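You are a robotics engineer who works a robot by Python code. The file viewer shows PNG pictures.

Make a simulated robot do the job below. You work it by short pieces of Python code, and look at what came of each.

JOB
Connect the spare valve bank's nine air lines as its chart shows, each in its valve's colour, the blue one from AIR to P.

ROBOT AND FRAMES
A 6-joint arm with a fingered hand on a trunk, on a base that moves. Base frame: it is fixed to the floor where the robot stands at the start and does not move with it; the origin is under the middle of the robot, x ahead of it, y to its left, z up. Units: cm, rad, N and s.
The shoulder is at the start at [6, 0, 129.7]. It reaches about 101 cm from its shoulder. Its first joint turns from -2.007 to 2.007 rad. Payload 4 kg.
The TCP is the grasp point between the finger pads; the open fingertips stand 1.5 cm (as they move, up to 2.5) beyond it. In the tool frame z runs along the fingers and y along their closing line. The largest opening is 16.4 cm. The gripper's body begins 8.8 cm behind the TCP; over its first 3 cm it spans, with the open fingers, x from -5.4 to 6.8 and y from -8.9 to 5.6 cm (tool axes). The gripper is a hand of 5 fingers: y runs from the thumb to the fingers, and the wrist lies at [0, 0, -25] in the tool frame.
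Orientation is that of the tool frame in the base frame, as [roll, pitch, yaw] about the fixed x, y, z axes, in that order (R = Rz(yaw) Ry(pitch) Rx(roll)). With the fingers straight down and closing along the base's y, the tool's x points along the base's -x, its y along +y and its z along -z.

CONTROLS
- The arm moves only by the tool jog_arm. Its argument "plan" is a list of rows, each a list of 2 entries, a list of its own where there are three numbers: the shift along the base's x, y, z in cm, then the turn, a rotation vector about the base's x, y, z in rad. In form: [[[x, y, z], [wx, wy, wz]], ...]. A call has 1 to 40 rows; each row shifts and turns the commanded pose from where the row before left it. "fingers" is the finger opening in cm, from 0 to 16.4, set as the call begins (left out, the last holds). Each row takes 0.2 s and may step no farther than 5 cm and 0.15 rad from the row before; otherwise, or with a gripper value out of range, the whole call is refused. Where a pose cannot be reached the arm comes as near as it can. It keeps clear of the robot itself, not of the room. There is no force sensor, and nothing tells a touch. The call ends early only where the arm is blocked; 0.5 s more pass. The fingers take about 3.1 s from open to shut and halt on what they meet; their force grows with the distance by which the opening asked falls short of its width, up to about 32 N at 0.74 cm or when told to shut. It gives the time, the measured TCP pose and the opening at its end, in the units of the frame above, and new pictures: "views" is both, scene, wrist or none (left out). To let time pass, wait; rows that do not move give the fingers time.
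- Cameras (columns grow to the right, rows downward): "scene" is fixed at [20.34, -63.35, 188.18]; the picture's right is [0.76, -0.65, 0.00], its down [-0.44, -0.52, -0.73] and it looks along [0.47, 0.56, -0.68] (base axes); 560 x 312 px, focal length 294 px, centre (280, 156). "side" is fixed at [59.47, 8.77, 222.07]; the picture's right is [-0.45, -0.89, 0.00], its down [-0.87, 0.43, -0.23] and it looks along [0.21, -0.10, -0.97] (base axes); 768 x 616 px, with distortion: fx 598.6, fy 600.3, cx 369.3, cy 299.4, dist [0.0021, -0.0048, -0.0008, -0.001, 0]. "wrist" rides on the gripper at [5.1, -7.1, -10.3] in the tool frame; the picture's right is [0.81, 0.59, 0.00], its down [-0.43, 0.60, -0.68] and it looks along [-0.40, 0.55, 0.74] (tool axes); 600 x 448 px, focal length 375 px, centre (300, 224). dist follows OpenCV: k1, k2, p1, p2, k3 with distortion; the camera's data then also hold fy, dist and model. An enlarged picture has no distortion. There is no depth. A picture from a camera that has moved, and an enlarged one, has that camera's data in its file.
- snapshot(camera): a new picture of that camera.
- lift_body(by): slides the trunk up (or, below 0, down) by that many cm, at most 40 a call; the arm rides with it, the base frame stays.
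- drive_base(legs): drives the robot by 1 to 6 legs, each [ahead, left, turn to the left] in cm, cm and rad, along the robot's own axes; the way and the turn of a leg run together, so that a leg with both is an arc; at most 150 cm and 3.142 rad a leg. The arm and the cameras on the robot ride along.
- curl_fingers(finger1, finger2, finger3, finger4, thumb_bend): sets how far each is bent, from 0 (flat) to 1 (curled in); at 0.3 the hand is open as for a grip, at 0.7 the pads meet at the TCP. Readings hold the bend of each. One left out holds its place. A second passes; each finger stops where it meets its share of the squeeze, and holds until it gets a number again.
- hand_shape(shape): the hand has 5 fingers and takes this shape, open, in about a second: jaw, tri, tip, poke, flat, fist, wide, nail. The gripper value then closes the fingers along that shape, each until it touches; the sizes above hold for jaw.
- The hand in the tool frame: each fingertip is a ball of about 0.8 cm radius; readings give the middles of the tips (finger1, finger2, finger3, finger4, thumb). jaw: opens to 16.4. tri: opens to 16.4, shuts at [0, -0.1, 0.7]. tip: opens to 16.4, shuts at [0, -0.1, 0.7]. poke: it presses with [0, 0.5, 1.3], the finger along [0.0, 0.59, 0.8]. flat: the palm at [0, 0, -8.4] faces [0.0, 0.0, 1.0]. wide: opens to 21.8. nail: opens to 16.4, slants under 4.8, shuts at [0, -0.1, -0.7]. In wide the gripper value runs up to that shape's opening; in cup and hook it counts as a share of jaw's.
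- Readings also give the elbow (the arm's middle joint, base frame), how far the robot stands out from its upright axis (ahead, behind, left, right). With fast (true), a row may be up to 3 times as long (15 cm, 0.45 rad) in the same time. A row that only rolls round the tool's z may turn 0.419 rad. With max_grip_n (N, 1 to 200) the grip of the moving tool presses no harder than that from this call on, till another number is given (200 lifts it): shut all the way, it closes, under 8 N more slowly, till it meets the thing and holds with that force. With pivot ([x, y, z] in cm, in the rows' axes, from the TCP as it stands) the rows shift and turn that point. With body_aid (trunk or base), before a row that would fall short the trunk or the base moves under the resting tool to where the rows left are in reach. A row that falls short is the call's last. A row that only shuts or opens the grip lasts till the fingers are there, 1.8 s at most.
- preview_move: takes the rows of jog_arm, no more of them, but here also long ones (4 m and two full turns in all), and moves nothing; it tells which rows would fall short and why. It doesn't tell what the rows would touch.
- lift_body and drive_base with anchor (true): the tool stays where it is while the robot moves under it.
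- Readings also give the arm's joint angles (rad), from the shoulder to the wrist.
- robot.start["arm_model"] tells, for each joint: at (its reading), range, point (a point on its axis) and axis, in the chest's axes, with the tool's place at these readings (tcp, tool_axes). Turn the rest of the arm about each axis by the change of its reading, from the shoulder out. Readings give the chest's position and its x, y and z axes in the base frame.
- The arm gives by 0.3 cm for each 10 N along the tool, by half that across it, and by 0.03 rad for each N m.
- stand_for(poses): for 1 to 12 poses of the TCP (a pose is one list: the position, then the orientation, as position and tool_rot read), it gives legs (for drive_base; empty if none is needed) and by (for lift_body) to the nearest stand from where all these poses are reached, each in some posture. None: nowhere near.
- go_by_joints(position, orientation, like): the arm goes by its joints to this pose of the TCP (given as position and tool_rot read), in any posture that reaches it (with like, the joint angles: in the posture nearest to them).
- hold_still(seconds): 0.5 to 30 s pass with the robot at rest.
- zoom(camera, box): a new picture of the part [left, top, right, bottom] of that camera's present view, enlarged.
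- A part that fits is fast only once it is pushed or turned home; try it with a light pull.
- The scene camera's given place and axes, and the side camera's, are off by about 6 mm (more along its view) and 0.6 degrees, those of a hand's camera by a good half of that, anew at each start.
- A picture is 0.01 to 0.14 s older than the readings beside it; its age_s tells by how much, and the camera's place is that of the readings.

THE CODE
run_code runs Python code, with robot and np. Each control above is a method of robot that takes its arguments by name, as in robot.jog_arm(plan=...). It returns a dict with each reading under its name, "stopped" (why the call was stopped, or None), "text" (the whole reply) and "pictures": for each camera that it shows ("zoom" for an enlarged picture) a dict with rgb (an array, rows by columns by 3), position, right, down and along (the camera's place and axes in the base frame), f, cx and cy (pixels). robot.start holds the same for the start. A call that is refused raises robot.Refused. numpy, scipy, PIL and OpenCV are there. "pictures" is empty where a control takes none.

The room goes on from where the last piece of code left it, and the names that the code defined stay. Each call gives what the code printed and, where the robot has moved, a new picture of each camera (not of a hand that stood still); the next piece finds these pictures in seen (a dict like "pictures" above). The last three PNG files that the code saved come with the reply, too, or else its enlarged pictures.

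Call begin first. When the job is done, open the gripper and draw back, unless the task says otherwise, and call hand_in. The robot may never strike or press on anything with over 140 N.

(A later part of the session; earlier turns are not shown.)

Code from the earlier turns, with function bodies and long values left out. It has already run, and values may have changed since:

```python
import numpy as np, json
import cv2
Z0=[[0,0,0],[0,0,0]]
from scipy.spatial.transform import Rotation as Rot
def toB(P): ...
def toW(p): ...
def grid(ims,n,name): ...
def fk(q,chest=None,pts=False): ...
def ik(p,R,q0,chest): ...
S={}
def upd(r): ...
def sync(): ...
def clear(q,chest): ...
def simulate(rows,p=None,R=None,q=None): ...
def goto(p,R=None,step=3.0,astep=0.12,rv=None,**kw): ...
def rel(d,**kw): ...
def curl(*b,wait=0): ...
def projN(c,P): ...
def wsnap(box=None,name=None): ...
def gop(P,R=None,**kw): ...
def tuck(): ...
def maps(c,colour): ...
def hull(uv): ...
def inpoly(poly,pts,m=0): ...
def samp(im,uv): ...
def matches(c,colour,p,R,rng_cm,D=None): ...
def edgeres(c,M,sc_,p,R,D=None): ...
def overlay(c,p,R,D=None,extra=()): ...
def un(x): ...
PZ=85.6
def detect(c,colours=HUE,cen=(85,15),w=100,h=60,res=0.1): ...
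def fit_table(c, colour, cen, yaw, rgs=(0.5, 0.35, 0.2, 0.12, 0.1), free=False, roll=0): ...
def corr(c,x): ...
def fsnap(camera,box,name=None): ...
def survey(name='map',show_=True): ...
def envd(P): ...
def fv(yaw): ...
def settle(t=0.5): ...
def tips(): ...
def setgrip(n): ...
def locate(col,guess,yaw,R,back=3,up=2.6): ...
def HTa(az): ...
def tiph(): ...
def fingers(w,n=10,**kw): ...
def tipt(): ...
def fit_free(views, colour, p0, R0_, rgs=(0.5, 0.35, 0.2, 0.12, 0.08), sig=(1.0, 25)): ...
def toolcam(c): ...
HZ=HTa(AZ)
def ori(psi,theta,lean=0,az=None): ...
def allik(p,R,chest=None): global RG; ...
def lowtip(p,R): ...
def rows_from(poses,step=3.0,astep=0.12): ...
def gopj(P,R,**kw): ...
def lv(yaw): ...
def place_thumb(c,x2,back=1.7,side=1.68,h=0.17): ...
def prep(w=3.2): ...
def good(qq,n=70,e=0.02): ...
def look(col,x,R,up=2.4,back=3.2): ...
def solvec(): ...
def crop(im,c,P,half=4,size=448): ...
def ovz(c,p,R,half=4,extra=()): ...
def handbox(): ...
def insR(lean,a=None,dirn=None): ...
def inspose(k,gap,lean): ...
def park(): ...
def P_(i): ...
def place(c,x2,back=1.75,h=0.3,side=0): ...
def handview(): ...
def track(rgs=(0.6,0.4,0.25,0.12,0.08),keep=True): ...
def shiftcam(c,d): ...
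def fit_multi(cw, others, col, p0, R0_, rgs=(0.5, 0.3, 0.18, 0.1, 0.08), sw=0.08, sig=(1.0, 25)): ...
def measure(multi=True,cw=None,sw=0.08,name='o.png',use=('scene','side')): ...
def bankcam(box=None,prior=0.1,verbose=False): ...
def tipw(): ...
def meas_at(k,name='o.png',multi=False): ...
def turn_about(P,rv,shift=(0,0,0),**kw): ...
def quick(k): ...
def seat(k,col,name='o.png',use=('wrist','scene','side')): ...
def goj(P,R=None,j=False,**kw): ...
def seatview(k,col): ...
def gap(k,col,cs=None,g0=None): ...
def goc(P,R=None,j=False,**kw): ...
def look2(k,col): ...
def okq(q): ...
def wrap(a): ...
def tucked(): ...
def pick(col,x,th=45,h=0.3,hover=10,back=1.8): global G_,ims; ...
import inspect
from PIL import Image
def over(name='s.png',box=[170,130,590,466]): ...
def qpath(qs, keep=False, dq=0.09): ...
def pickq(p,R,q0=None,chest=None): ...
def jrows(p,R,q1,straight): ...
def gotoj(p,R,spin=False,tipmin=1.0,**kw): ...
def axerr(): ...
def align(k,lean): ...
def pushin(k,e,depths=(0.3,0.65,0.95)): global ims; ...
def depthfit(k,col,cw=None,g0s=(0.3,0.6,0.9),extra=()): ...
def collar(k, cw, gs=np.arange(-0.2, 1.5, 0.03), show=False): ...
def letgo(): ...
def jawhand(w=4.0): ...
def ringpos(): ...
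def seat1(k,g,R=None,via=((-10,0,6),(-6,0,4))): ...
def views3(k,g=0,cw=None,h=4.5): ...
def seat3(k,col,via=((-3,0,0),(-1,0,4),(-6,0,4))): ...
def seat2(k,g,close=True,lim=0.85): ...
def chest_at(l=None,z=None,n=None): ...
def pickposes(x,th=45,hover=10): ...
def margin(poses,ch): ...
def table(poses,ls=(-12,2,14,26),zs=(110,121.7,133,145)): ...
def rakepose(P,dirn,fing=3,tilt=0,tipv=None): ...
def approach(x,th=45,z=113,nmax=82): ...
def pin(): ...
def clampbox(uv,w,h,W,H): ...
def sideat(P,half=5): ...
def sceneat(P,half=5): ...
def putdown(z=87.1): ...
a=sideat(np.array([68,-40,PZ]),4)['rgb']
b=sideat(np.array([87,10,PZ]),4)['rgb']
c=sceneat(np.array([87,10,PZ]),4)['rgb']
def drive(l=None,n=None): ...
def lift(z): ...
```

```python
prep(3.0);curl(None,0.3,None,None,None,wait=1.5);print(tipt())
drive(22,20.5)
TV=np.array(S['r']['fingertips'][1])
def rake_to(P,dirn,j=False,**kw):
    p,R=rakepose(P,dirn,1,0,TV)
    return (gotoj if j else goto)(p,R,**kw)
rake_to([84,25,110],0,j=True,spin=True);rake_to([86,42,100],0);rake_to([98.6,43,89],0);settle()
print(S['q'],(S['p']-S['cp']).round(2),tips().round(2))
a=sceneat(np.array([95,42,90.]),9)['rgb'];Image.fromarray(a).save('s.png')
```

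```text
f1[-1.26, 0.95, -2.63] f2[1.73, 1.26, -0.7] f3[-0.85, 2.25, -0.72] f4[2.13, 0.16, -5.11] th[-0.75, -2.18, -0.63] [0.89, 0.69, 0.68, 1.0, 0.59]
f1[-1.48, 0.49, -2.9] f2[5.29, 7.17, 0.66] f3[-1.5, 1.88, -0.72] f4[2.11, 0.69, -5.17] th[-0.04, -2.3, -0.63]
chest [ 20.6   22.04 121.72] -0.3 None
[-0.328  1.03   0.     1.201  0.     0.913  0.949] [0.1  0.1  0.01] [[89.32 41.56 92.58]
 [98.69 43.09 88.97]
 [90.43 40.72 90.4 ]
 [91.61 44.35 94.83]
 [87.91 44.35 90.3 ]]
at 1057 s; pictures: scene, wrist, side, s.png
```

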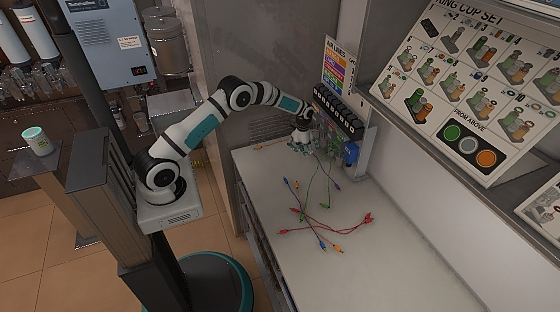

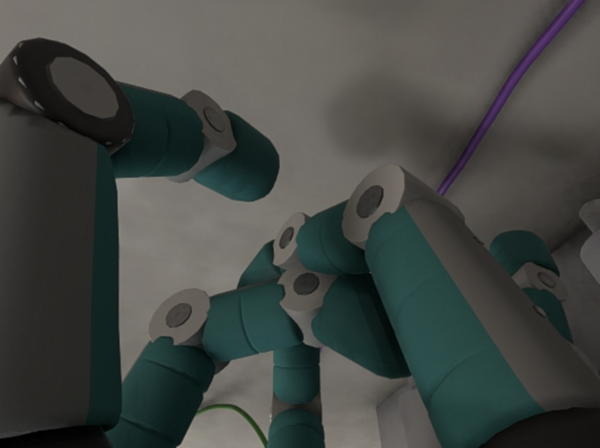

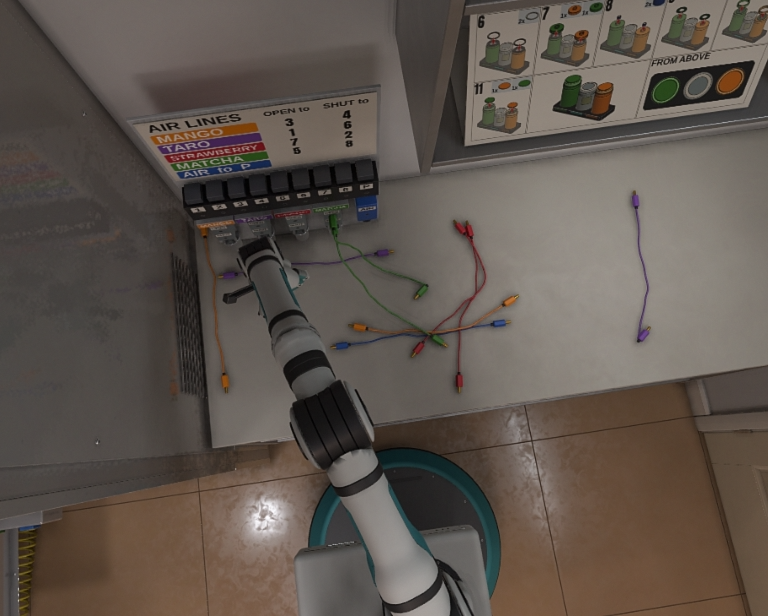

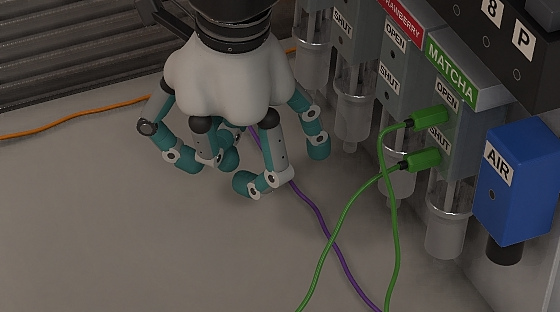

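```python
rake_to([99.1,43,88],0,step=1);rake_to([99.1,43,86.1],0,step=0.5);settle();print((S['p']-S['cp']).round(2),tips()[1].round(2))
rake_to([93,43,86.1],0,step=1);settle();print((S['p']-S['cp']).round(2),tips()[1].round(2))
a=sceneat(np.array([92,42,88.]),9)['rgb'];Image.fromarray(a).save('s.png')
```

```text
[0.15 0.02 0.01] [99.24 43.02 86.07]
[ 0.13  0.13 -0.09] [93.23 43.03 86.07]
at 1062 s; pictures: scene, wrist, side, s.png
```

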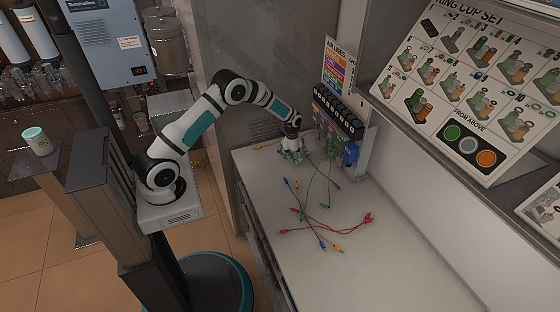

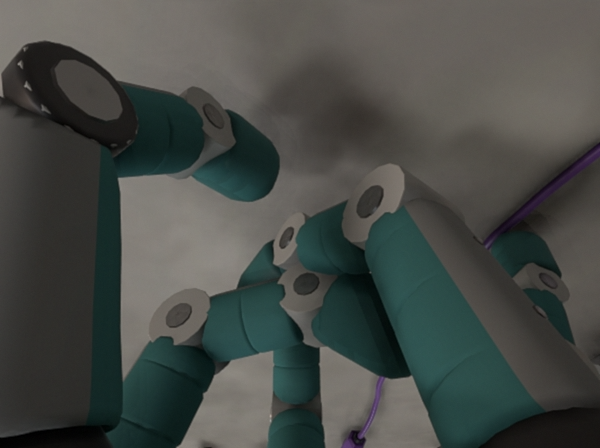

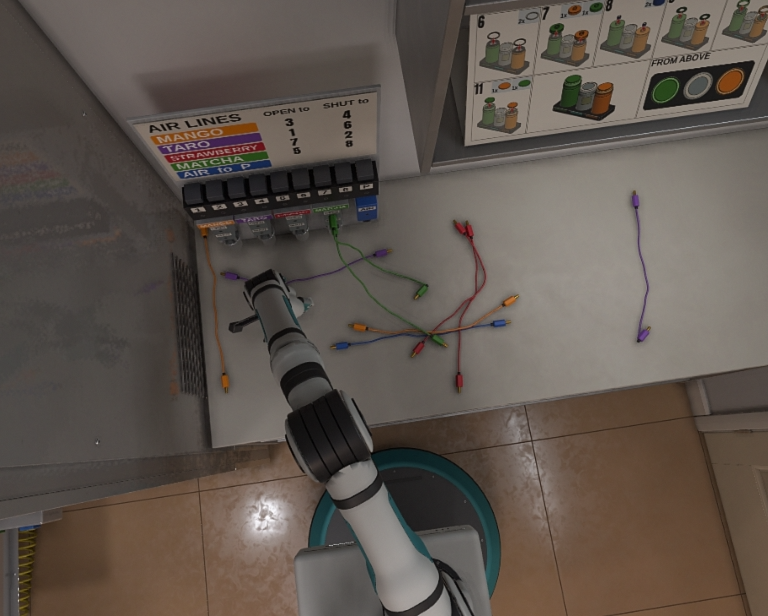

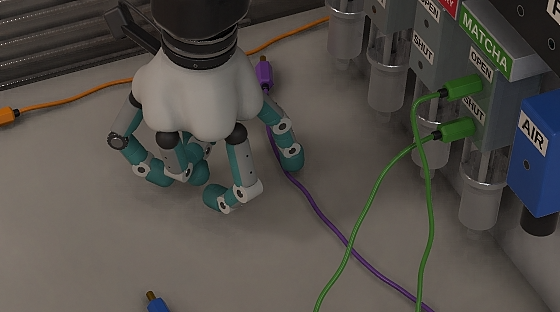

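```python
rake_to([76,43.5,86.1],0,step=1.2);rake_to([77,43.5,86.1],0);rake_to([77,43.5,100],0,step=2)
def park():
    c=S['chest'][0]
    if S['cp'][2]<105: rel([0,0,105-S['cp'][2]])
    gopj([72,c[1]-30,112] if c[1]<12 else [64,c[1]-38,112],ori(-60,20),spin=True)
park();out=survey()
```

```text
0 blue [76.25 32.41] 90.1 (161, 0.011)
1 blue [76.22 -6.84] -89.9 (155, 0.01)
2 green [85.58 11.87] 127.6 (153, 0.012)
3 green [73.57  8.2 ] -131.7 (160, 0.015)
4 orange [70.68 58.26] -177.6 (162, 0.014)
5 orange [80.39 27.69] 70.3 (161, 0.03)
6 orange [ 81.56 -10.03] -66.0 (152, 0.011)
7 purple [86.6  52.06] 25.1 (152, 0.008)
8 purple [92.11 25.18] -32.9 (103, 0.011)
9 red [72.34 14.73] 133.0 (158, 0.021)
10 red [63.25  6.11] 172.0 (162, 0.012)
at 1074 s; pictures: scene, wrist, side, map.png
```

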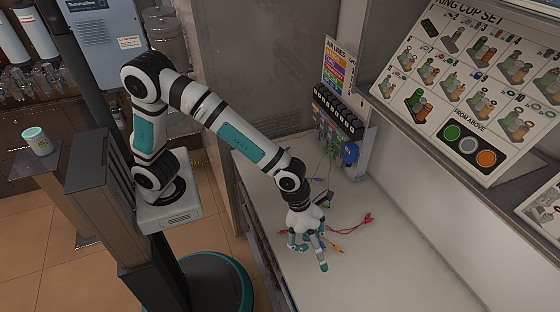

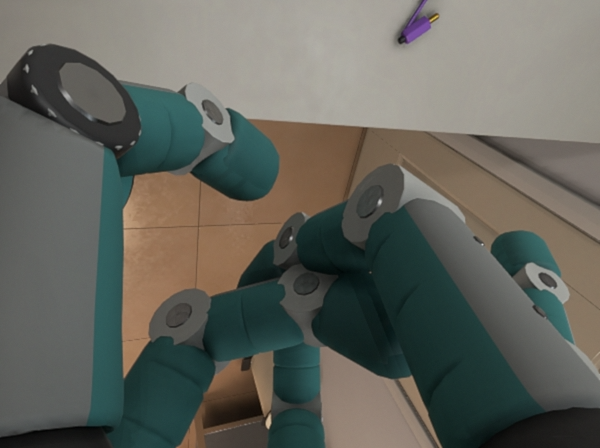

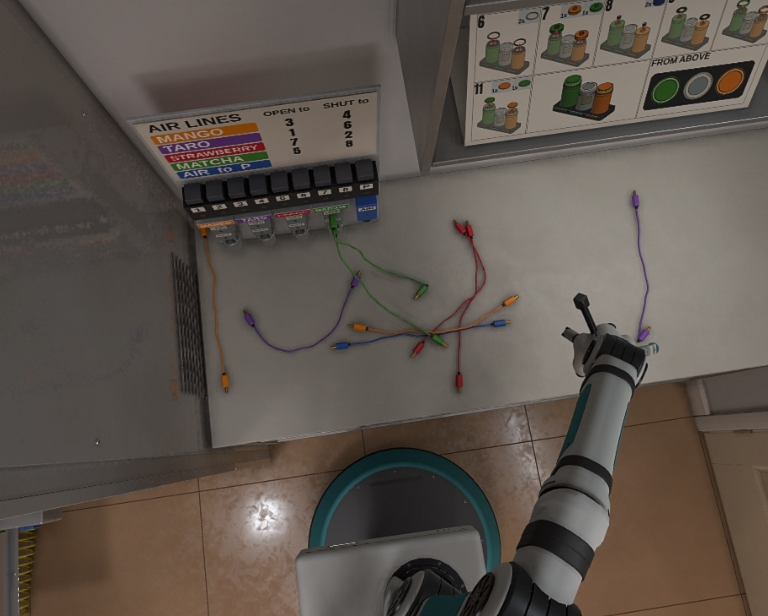

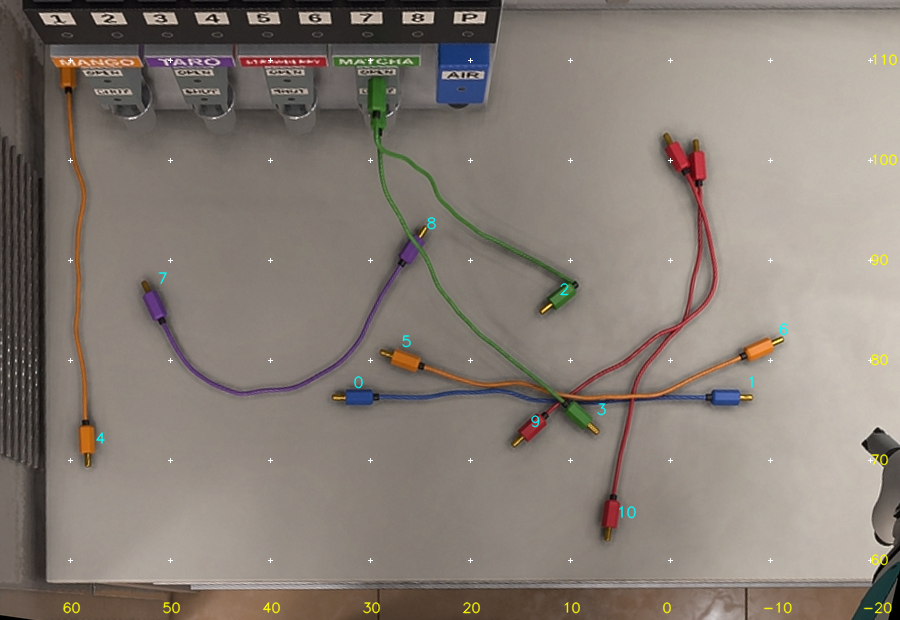

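```python
def tucked():
    b=S['r']['bend'];T=np.array(S['r']['fingertips'])@HZ
    return b[3]>0.97 and b[0]>0.86 and abs(T[2,2]+0.75)<0.25 and abs(T[4,2]+0.75)<0.25 and abs(T[1,2]+0.75)<0.25 and T[2,1]>2 and T[4,1]<-2
x=P_(7);print(margin(pickposes(x),S['chest']))
prep(3.0);approach(x,nmax=80);pick('purple',x)
```

```text
(np.float64(0.5540877631927876), array([-0.426,  0.65 ,  0.   ,  2.012, -0.396, -0.326,  1.633]), (np.float64(3.0602531226781453), 'palm', 'table'))
f1[-1.34, 0.94, -2.39] f2[1.92, 1.44, -0.67] f3[-0.63, 2.14, -0.7] f4[2.13, 0.12, -5.07] th[-0.7, -2.24, -0.72] [0.89, 0.68, 0.69, 1.0, 0.58]
at [ 80.76  51.14 113.44] dev [0.23 0.41 0.33] [ 0.     0.005 -0.003] q [-0.46  0.22  0.    2.09  1.08  0.11  0.21] None
joint path, off the line by 4.1
at [ 82.49  48.46 108.31] dev [-1.2  -2.27 12.6 ] [-0.09   0.011 -0.067] q [-0.44  0.32  0.    2.08  0.86  0.01  0.4 ] None
Traceback (most recent call last):
  File "code50", line 10, in look
    gop(x[:3]-back*fv(x[3])+[0,0,up],R);settle()
    ~~~^^^^^^^^^^^^^^^^^^^^^^^^^^^^^^^^
  File "code19", line 6, in gop
    return goto(np.array(P,float)-R@PINT,R,**kw)
  File "code11", line 56, in goto
    return send(path(S['cp'],S['cR'],np.array(p,float),R,step,astep,rv),**kw)
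  File "code11", line 44, in send
    raise RuntimeError('plan refused: '+str({k:s[k] for k in('q','err','jump','clear','j6')}))
RuntimeError: plan refused: {'q': array([-0.423,  0.84 ,  0.   ,  1.951,  2.845,  0.45 , -1.619]), 'err': np.float64(1.2156748217280137e-05), 'jump': np.float64(1.9555252900144253), 'clear': (np.float64(5.154278218708282), 'palm', 'table'), 'j6': np.float64(0.3734196049242853)}
at 1099 s; pictures: scene, wrist, side
```

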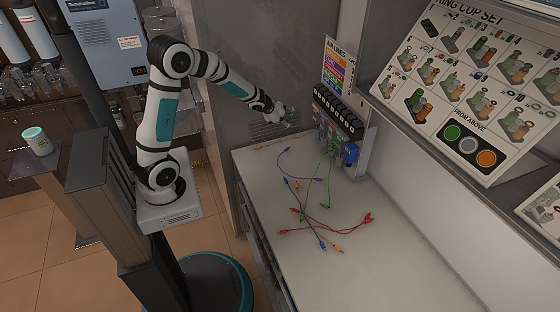

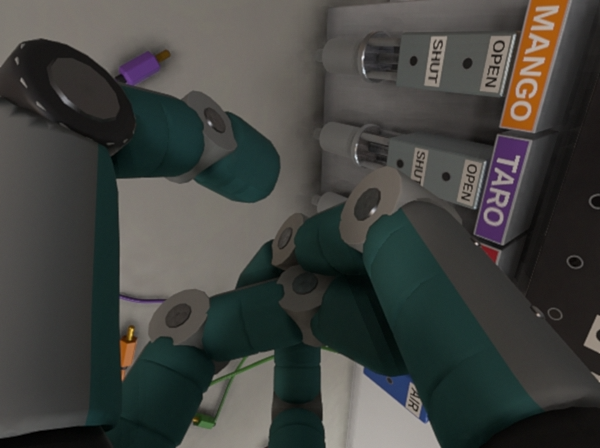

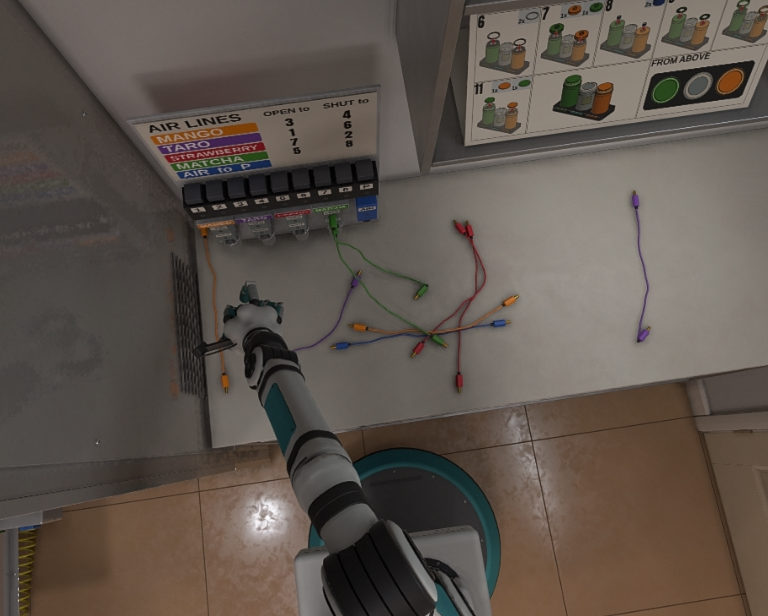

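```python
print(S['r']['text'][:900]);sync()
r=robot.jog_arm(plan=[Z0]);upd(r);print(S['p']-S['cp'],S['q'])
Image.fromarray(a[:10,:10]).save('s.png')
```

```text
t: 1098.8
position: [93.51, 20.24, 108.31]
tool_rot: [2.884, -0.696, 0.524]
gripper_width: 2.27
shape: fingers
bend: [0.9, 0.68, 0.68, 1.0, 0.56]
fingertips: [[-1.5, 0.51, -2.76], [1.38, 1.96, -0.67], [-1.26, 1.84, -0.7], [2.08, 0.79, -5.2], [0.03, -2.35, -0.72]]
joint angles: [-0.443, 0.319, 0.0, 2.079, 0.864, 0.012, 0.401]
elbow: [46.74, 14.37, 153.78]
out of reach, approached as far as the arm can: row 4 (row 4: the arm can't take that pose from this posture; short by 0.3 cm and 0.017 rad)
joints allow a turn about the tool's z of: [3.665, -5.585]
trunk travel left (down, up): [-74.5, 24.5]
robot x, y, heading: [26.31, 14.77, -0.327]
stands out: [65.9, 31.2, 34.7, 30.8]
chest position: [26.47, 14.5, 121.75]
chest axes: [[0.948, -0.3184, -0.0012], [0.3184, 0.948, -0.0015], [0.0016, 0.0011, 1.0]]
[ 0.009  0.003 -0.01 ] [-0.443  0.319  0.     2.079  0.864  0.012  0.401]
at 1099 s; pictures: scene, wrist, side, s.png
```

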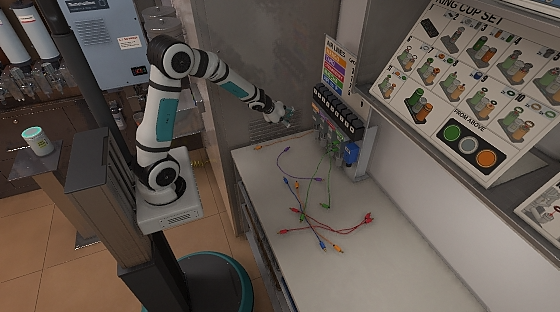

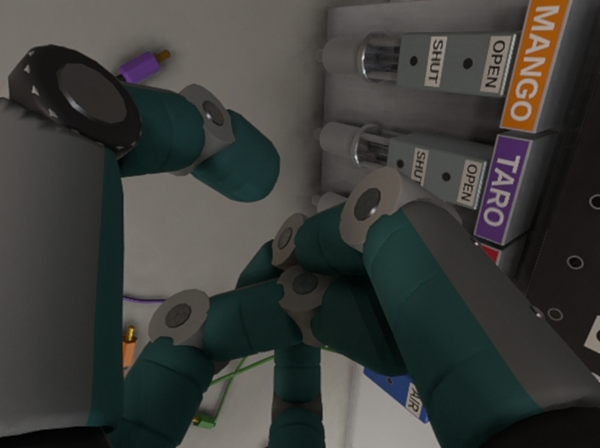

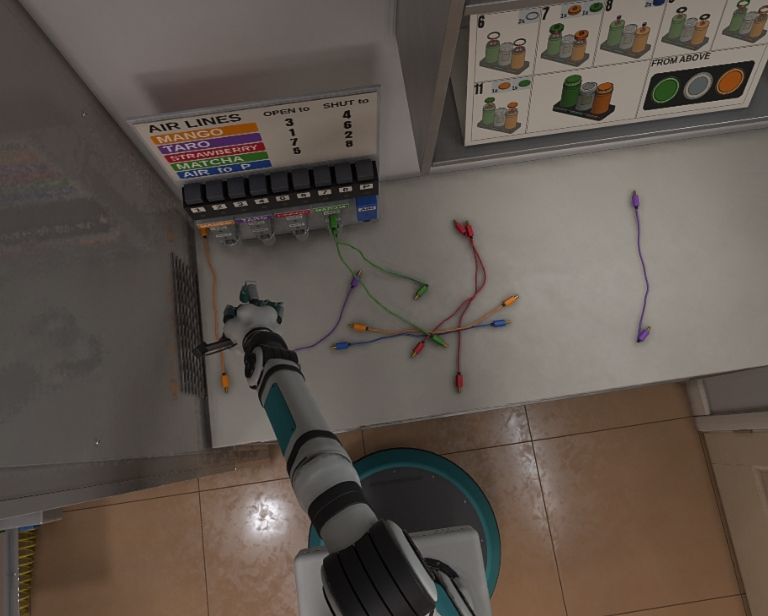

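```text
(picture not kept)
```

```python
def plan_of(rows): return [[toW(d).round(4).tolist(),toW(w).round(5).tolist()] for d,w in rows]
def send(rows,check=True,minclear=0.3,verbose=False,**kw):
    if check:
        s=simulate(rows)
        if s['err']>2e-3 or s['clear'][0]<minclear or s['jump']>0.9:
            raise RuntimeError('plan refused: '+str({k:s[k] for k in('q','err','jump','clear','j6')}))
    for i in range(0,len(rows),40):
        part=rows[i:i+40]
        if check and s['j6']<0.1:
            t=robot.preview_move(plan=plan_of(part))['text']
            if 'every row is in reach' not in t: raise RuntimeError('preview: '+t[:300])
        r=upd(robot.jog_arm(plan=plan_of(part),**kw))
        for d,w in part: S['cp']=S['cp']+d;S['cR']=Rot.from_rotvec(w).as_matrix()@S['cR']
        dev=S['p']-S['cp'];adev=Rot.from_matrix(S['R']@S['cR'].T).as_rotvec()
        if verbose or r['stopped'] or np.linalg.norm(dev)>0.7: print('at',S['p'].round(2),'dev',dev.round(2),adev.round(3),'q',S['q'].round(2),r['stopped'])
        if r['stopped'] or 'out of reach' in r['text'] or np.linalg.norm(dev)>2:
            print([l for l in r['text'].split('\n') if 'reach' in l or 'block' in l]);settle();sync();raise RuntimeError('stopped')
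    return r
def qsamples(q0,q1,dist):
    def seg(a,b,d):
        n=int(max(1,np.ceil(np.abs(b-a).max()/0.10),np.ceil(d/2.6)));t=np.arange(1,n+1)/n;Q=a+(b-a)*t[:,None]
        w=np.cumsum(np.minimum(np.abs(Q[:,5]+(a[5]-b[5])/n/2),0.3)+1e-3);w/=w[-1];df=((b-a)[4]-(b-a)[6])/2
        Q[:,4]+=df*(w-t);Q[:,6]-=df*(w-t);return list(Q)
    if q0[5]*q1[5]>0 and abs(q0[5])>0.05: return seg(q0,q1,dist)
    s=np.sign(q1[5]);u=max(abs(q0[5])-0.06,0);v=max(abs(q1[5])-0.06,1e-3);t=u/(u+v)
    qa=q0+(q1-q0)*t;qa[5]=-s*0.06 if u>0 else q0[5];qb=qa.copy();qb[5]=s*0.06
    return (seg(q0,qa,dist*t) if u>0 else [])+[qb]+seg(qb,q1,dist*(1-t))
def jrows(p,R,q1,straight):
    q0=S['q'].copy() if abs(S['q'][5])<0.05 else ik(S['cp'],S['cR'],S['q'],S['chest'])[0]
    p0,R0_=fk(q0,S['chest']);dR=Rot.from_matrix(S['cR']@R0_.T).as_rotvec()
    Q=qsamples(q0,q1,np.linalg.norm(p-S['cp']));n=len(Q);poses=[];dv=0
    for k,q in enumerate(Q):
        t=(k+1)/n;pk,Rk=fk(q,S['chest']);ps=S['cp']+(p-S['cp'])*t;pk=pk+(S['cp']-p0)*(1-t);dv=max(dv,np.linalg.norm(ps-pk))
        poses.append((ps if straight else pk,Rot.from_rotvec(dR*(1-t)).as_matrix()@Rk))
    poses[-1]=(p,R)
    return rows_from(poses,3.8,0.145),poses,dv
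def gotoj(p,R,spin=False,tipmin=1.0,**kw):
    p=np.array(p,float);q1=pickq(p,R)
    if q1 is None: raise RuntimeError('no ik %s'%(allik(p,R),))
    dq=q1-S['q']
    if abs(dq[4]+dq[6])>2.6 and not spin: raise RuntimeError('would spin %s -> %s'%(S['q'].round(2),q1.round(2)))
    rows,poses,dv=jrows(p,R,q1,True);s=simulate(rows)
    if s['jump']>0.4 or s['err']>2e-3 or np.abs(s['q']-q1).max()>0.1 or s['j6']<0.045:
        rows,poses,dv=jrows(p,R,q1,False);s=simulate(rows)
        if dv>4: print('joint path, off the line by',round(dv,1))
        assert np.abs(s['q']-q1).max()<0.15,'ends elsewhere %s %s'%(s['q'],q1)
    T=np.array(S['r']['fingertips']);tc=lambda pp,RR:min(envd(pp+RR@t)[0] for t in T)
    lo=min(tc(*x) for x in poses);assert lo>min(tipmin+0.8,tc(S['cp'],S['cR'])-0.05,tc(p,R)-0.05),'tips too near %.1f'%lo
    return send(rows,**kw)
print(tucked(),tiph());pick('purple',x)
```

```text
True f1[-1.27, 0.95, -2.76] f2[1.92, 1.44, -0.67] f3[-0.63, 2.14, -0.7] f4[2.22, 0.11, -5.2] th[-0.7, -2.24, -0.72]
look [86.68 52.06 85.68 25.93  1.43  0.31] (119, 0.006)
down [-0.01 -0.16  0.11] f1[-1.23, 0.95, -2.68] f2[1.92, 1.44, -0.67] f3[-0.54, 2.18, -0.85] f4[2.26, 0.06, -5.23] th[-0.7, -2.24, -0.72]
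closed f1[-1.23, 0.95, -2.68] f2[1.02, 0.8, -0.12] f3[-0.23, 1.63, 0.06] f4[2.26, 0.06, -5.23] th[-0.19, -0.78, 0.36]
lifted f1[-1.23, 0.95, -2.68] f2[0.71, 0.57, -0.24] f3[-0.43, 1.79, 0.28] f4[2.26, 0.06, -5.23] th[-0.14, -0.45, 0.33]
measure: face [87.26 51.85 89.85] axis [0.891 0.455 0.017] | hand [0.48 0.59 1.86] [0.72 0.03 0.69] alpha 46 [58, 0, 44] [-0.   -0.06 -0.  ]
at 1115 s; pictures: scene, wrist, side, look.png, o.png
```

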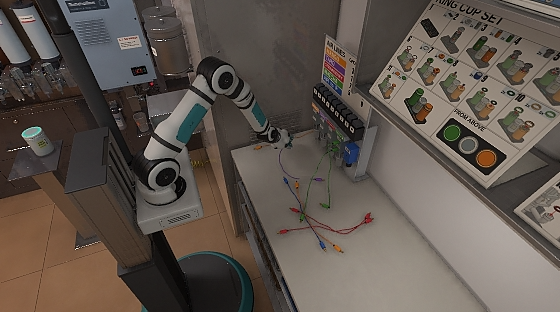

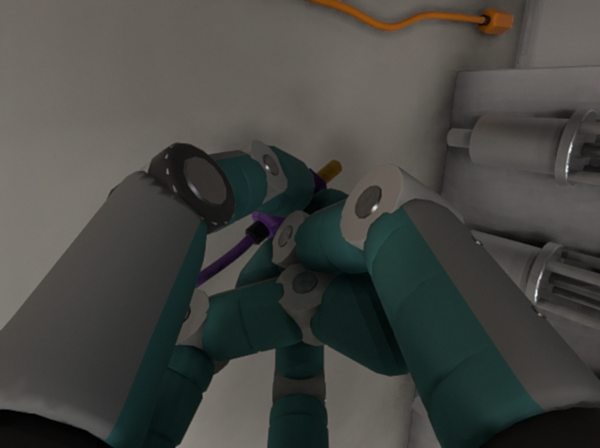

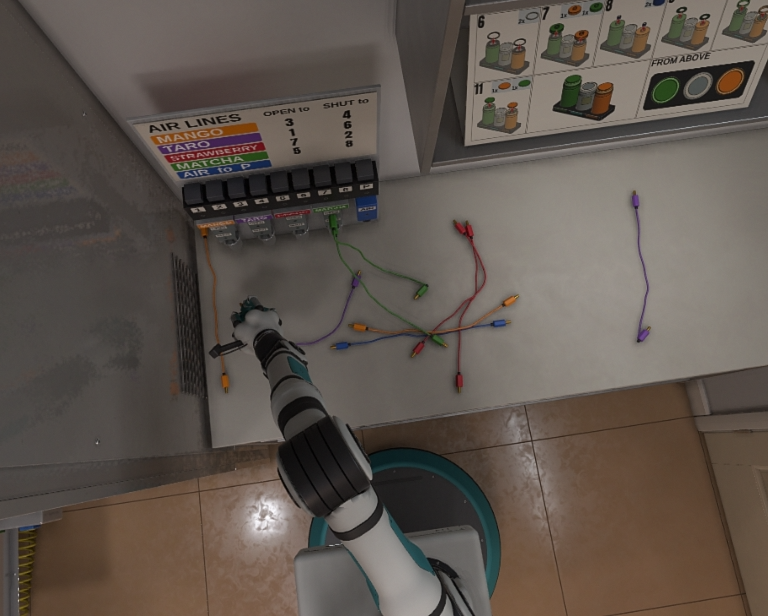

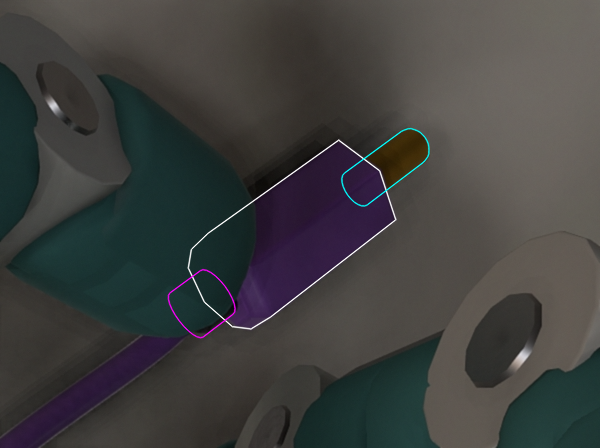

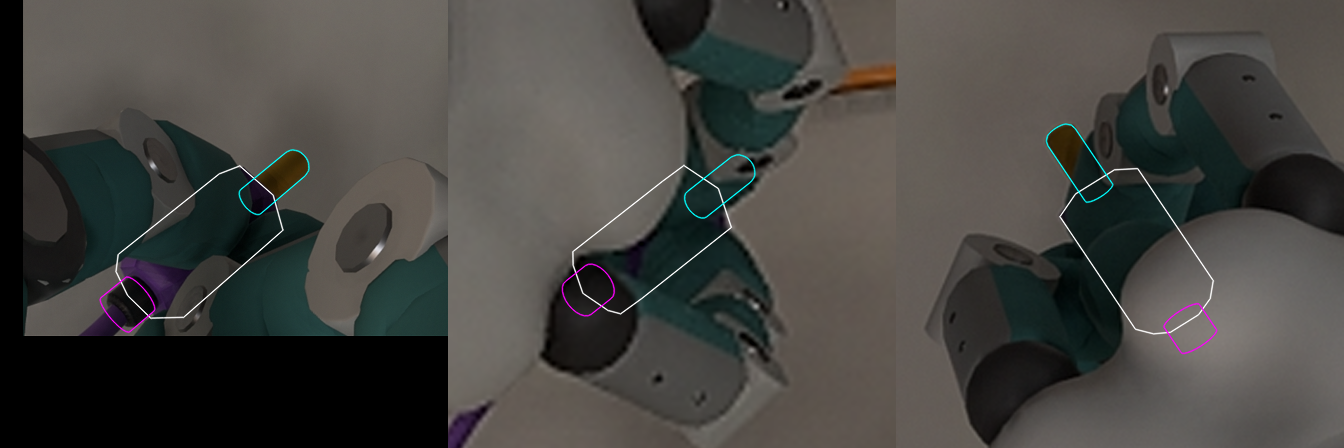

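```python
gopj([85,52,100],ori(5,50,5));gopj([84,52,114],ori(0,60,5));gopj([80,46,128],ori(-10,75,5));settle(0.5)
a=sceneat(np.array([78,40,98.]),18)['rgb']
gopj([78,22,129],ori(-30,75,5));drive(2,20.5)
gopj([76,-28,128],ori(-50,75,5));settle(1.0);measure(use=('side',),name=None)
b=over(None,[380,100,768,411])
for P,th in (([76,-29,123.5],70),([80,-29.5,122],65),([86,-30,116],55),([92,-31,109],45),([97,-32,100],45),([100,-32.5,91],45)): gopj(P,ori(-50 if P[2]>120 else -45 if P[2]>105 else -15,th,5))
settle();measure(use=('side',),name=None);c=over(None,[380,100,768,411]);grid([a,b,c],3,'o.png')
```

```text
Traceback (most recent call last):
  File "code112", line 1, in <module>
    gopj([85,52,100],ori(5,50,5));gopj([84,52,114],ori(0,60,5));gopj([80,46,128],ori(-10,75,5));settle(0.5)
                                  ~~~~^^^^^^^^^^^^^^^^^^^^^^^^^
  File "code47", line 16, in gopj
    def gopj(P,R,**kw): return gotoj(np.array(P,float)-R@PINT,R,**kw)
                               ~~~~~^^^^^^^^^^^^^^^^^^^^^^^^^^^^^^^^^
  File "code111", line 49, in gotoj
    return send(rows,**kw)
  File "code111", line 6, in send
    raise RuntimeError('plan refused: '+str({k:s[k] for k in('q','err','jump','clear','j6')}))
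RuntimeError: plan refused: {'q': array([-0.677,  0.349,  0.   ,  2.033,  1.245, -0.56 ,  0.509]), 'err': np.float64(2.2705197573939958e-06), 'jump': np.float64(0.0686027023888276), 'clear': (np.float64(0.19650671455139967), 'cam', 'wall'), 'j6': np.float64(0.44650431118851497)}
at 1118 s; pictures: scene, wrist, side
```

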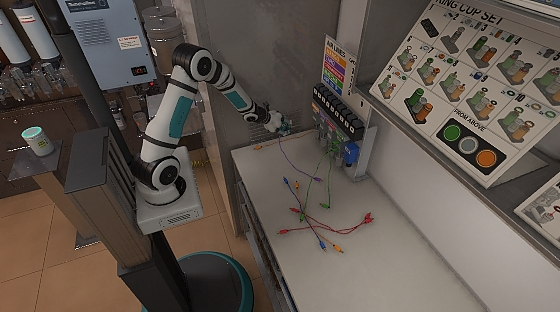

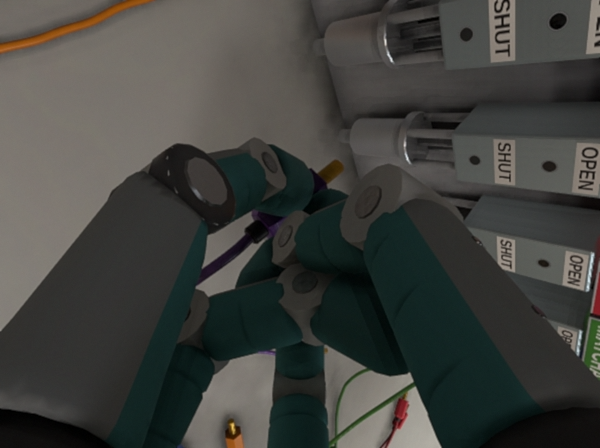

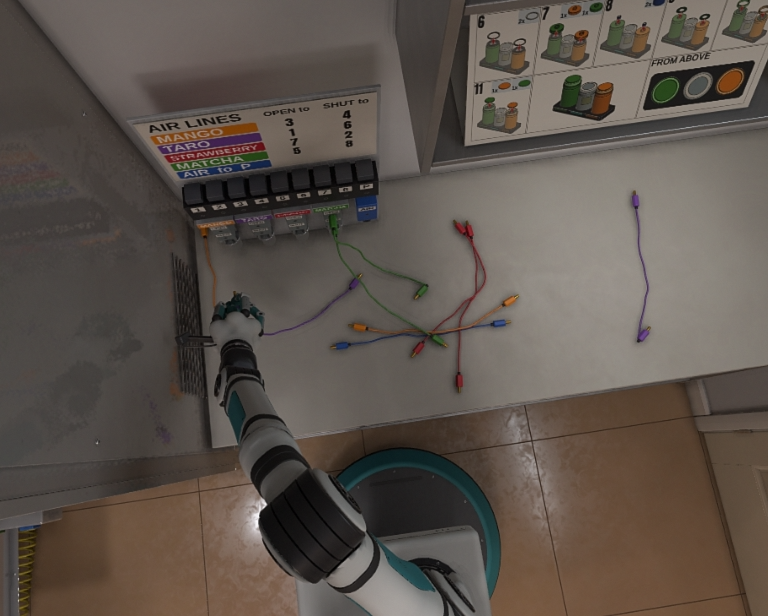

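```python
gopj([84,49,114],ori(0,60,15));gopj([80,44,128],ori(-10,75,10));settle(0.5)
a=sceneat(np.array([78,40,98.]),18)['rgb']
gopj([78,22,129],ori(-30,75,5));drive(2,20.5)
gopj([76,-28,128],ori(-50,75,5));settle(1.0);measure(use=('side',),name=None)
b=over(None,[380,100,768,411])
for P,th in (([76,-29,123.5],70),([80,-29.5,122],65),([86,-30,116],55),([92,-31,109],45),([97,-32,100],45),([100,-32.5,91],45)): gopj(P,ori(-50 if P[2]>120 else -45 if P[2]>105 else -15,th,5))
settle();measure(use=('side',),name=None);c=over(None,[380,100,768,411]);grid([a,b,c],3,'o.png')
```

```text
chest [ 20.66   2.01 121.71] -0.2 None
measure: face [ 76.81 -30.07 128.55] axis [ 0.405 -0.619  0.673] | hand [0.69 0.7  1.96] [0.84 0.03 0.54] alpha 58 [69, 97] [-0.28  0.26 -0.  ]
measure: face [102.3  -33.85  90.24] axis [ 0.91  -0.264  0.32 ] | hand [0.71 0.72 1.94] [ 0.9  -0.01  0.44] alpha 64 [77, 1] [-0.    0.01 -0.  ]
at 1147 s; pictures: scene, wrist, side
```

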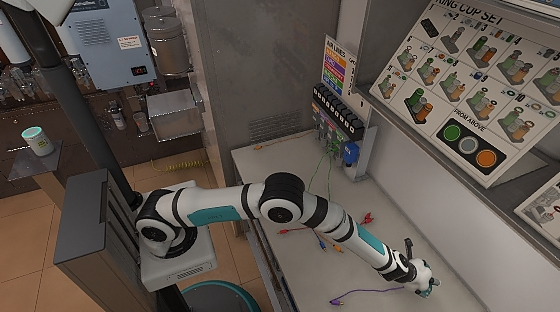

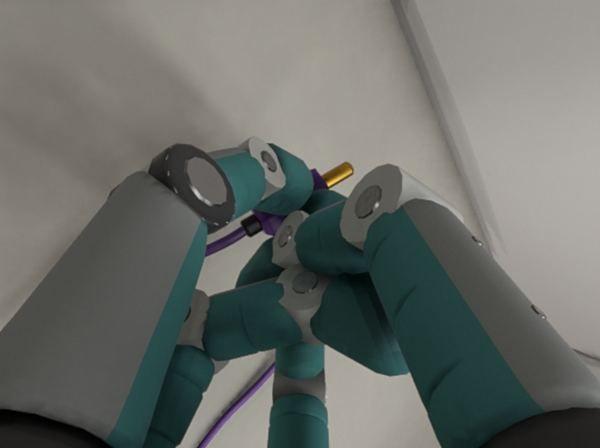

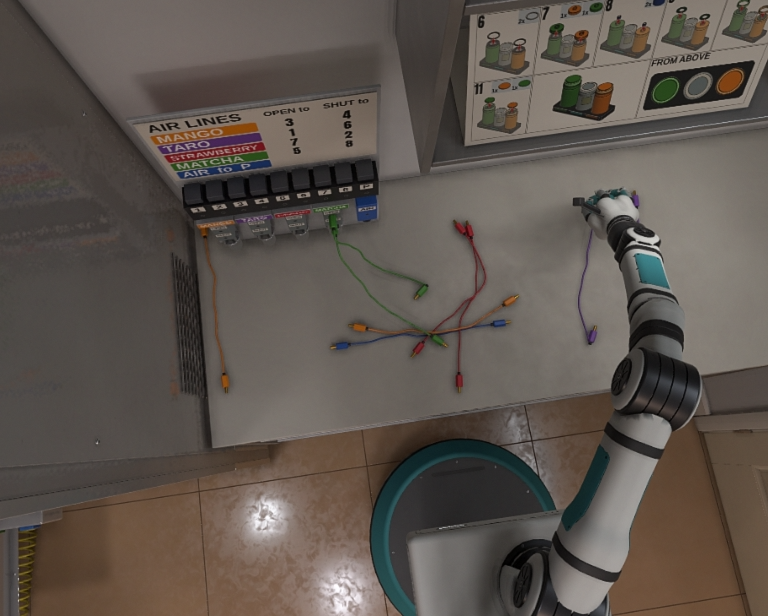

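```python
gop([107,-33,90],step=1.5);settle();a=sideat(np.array([72,-30,PZ]),8)['rgb']
gop([104,-33,89.5],step=1.5);putdown(87.6);gopj([78,-12,112],ori(-20,35,0))
b=over(None,[380,100,768,411]);grid([a,b],2,'s.png')
```

```text
open f1[-1.19, 0.9, -2.66] f2[1.96, 1.48, 0.62] f3[-0.74, 2.14, 0.72] f4[2.26, 0.06, -5.23] th[-0.77, -2.31, 0.73] [ 0.02 -0.07  0.14] 86.63
at 1160 s; pictures: scene, wrist, side, s.png
```

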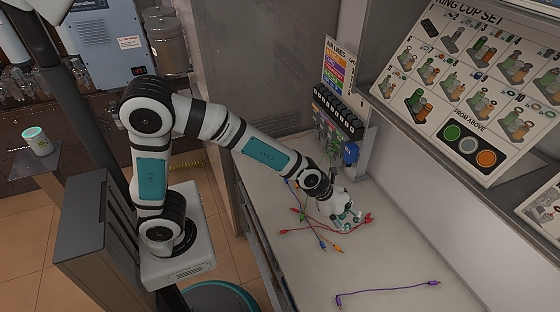

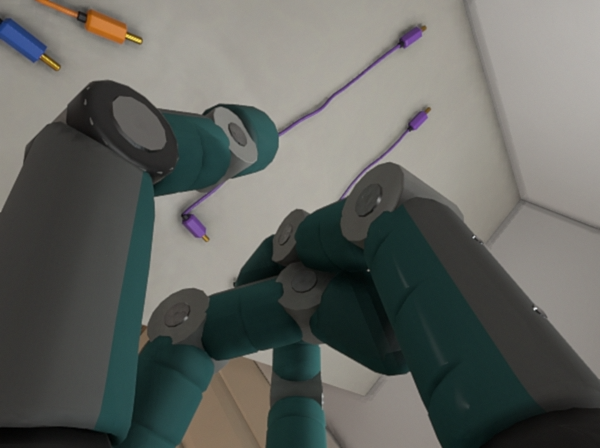

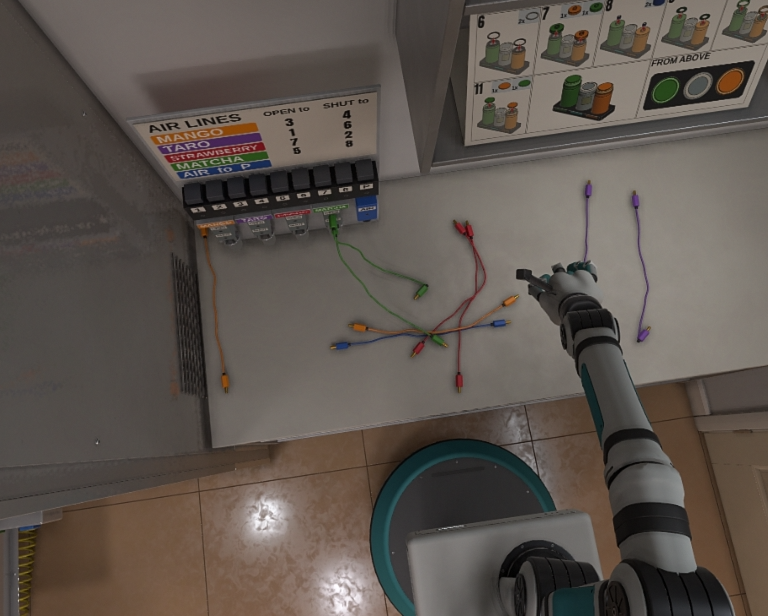

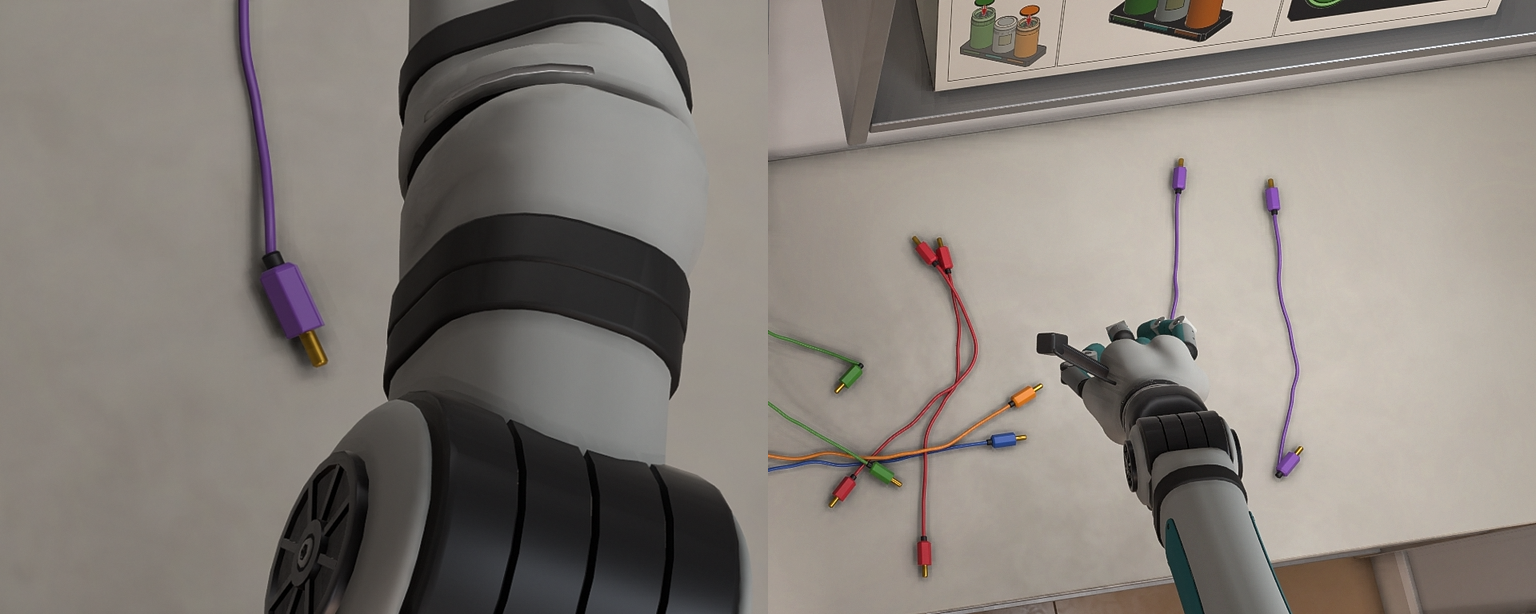

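```python
def rakehand():
    global TV
    if not tucked(): prep(3.0)
    curl(None,0.3,None,None,None,wait=1.5);TV=np.array(S['r']['fingertips'][1])
rakehand();drive(22,20.5)
rake_to([84,30,110],20,j=True,spin=True);rake_to([88,52,102],45,j=True);rake_to([95.5,59.5,92],50);rake_to([95.8,60.2,88],50,step=1);settle()
print(S['q'],(S['p']-S['cp']).round(2),tips()[1].round(2),clear(S['q'],S['chest']))
c=wsnap();im=c['rgb'].copy()
for P,col in ((tips()[1],(255,255,0)),(np.r_[tips()[1][:2],84.9],(0,255,255))):
    u=projN(c,P)[0];cv2.drawMarker(im,(int(u[0]),int(u[1])),col,cv2.MARKER_CROSS,9,1)
grid([np.clip(im*1.5,0,255).astype('u1'),np.clip(sideat(tips()[1],6)['rgb']*1.5,0,255).astype('u1')],2,'s.png')
```

```text
f1[-1.23, 0.94, -2.66] f2[1.88, 1.42, -0.66] f3[-0.86, 2.16, -0.69] f4[2.23, 0.06, -5.14] th[-0.69, -2.26, -0.68] [0.89, 0.68, 0.69, 1.0, 0.58]
chest [ 20.53  22.7  121.76] -0.3 None
[-0.452  1.168  0.     0.965  0.005  1.009  0.206] [ 0.   -0.04 -0.12] [95.84 60.13 87.89] (np.float64(1.267049501570817), 'wrist', 'wall')
at 1192 s; pictures: scene, wrist, side, s.png
```

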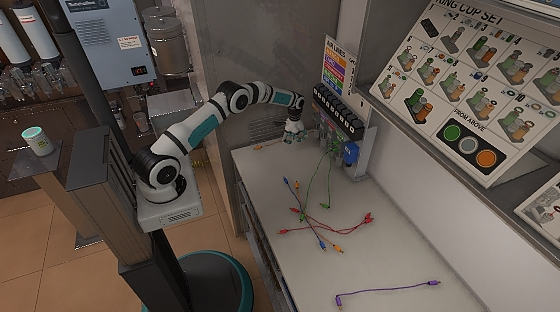

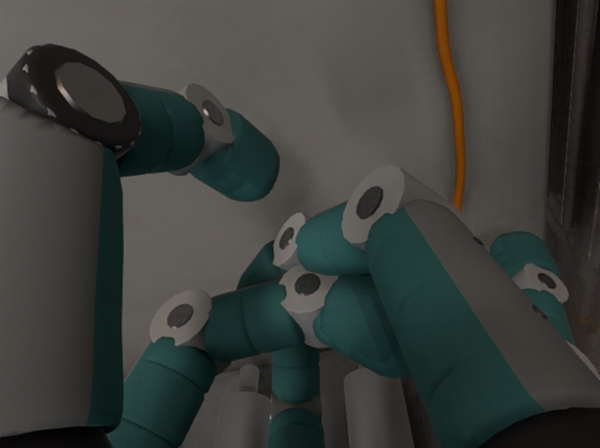

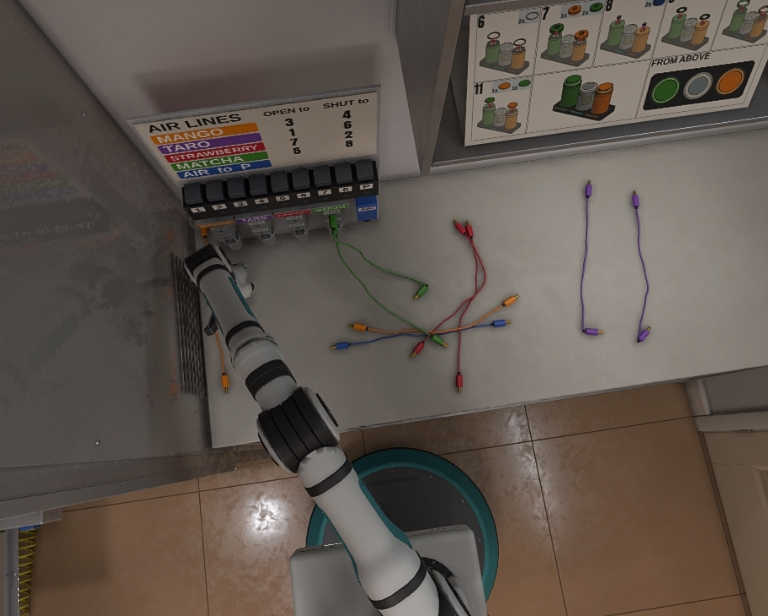

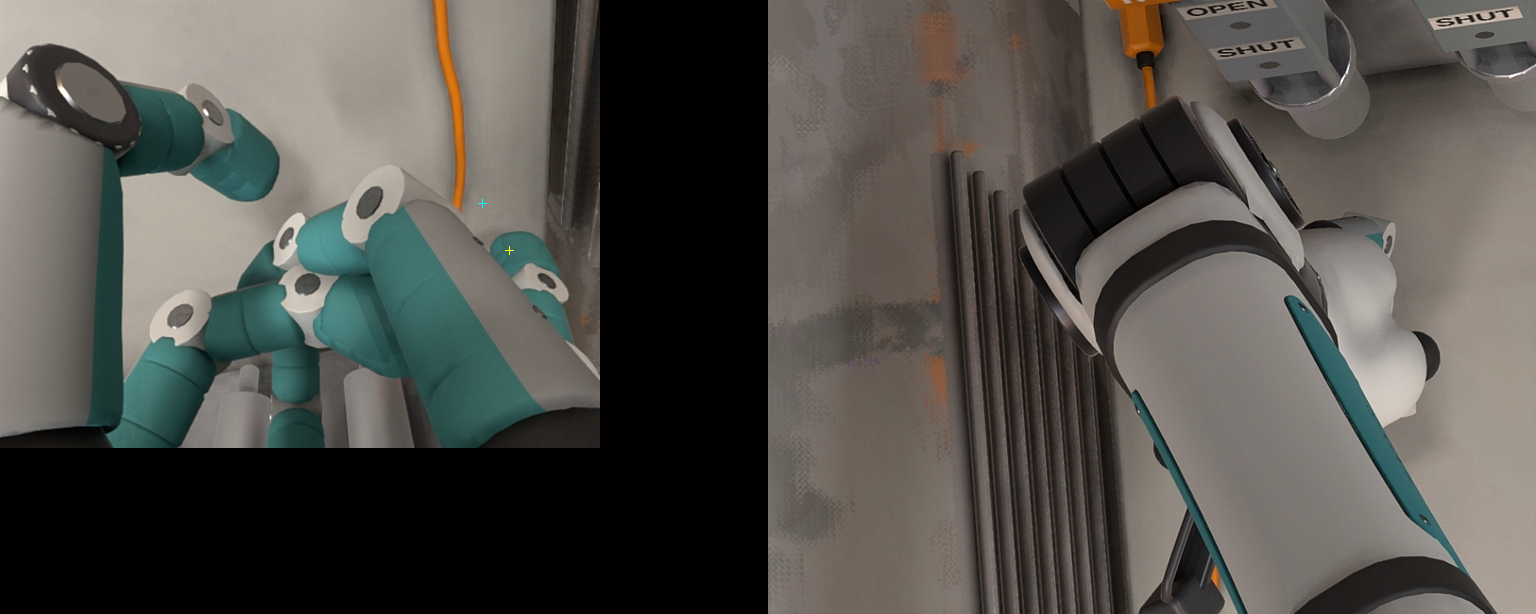

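```python
rake_to([95.8,60.2,86.1],50,step=0.5);settle();print((S['p']-S['cp']).round(2),tips()[1].round(2))
rake_to([90,52,86.1],50,step=1.0);a=sceneat(np.array([88,52,88.]),14)['rgb']
rake_to([84,44,86.1],50,step=1.0);b=sceneat(np.array([88,52,88.]),14)['rgb']
grid([a,b],2,'s.png')
```

```text
[-0.03 -0.05 -0.16] [95.81 60.12 85.95]
at 1198 s; pictures: scene, wrist, side, s.png
```

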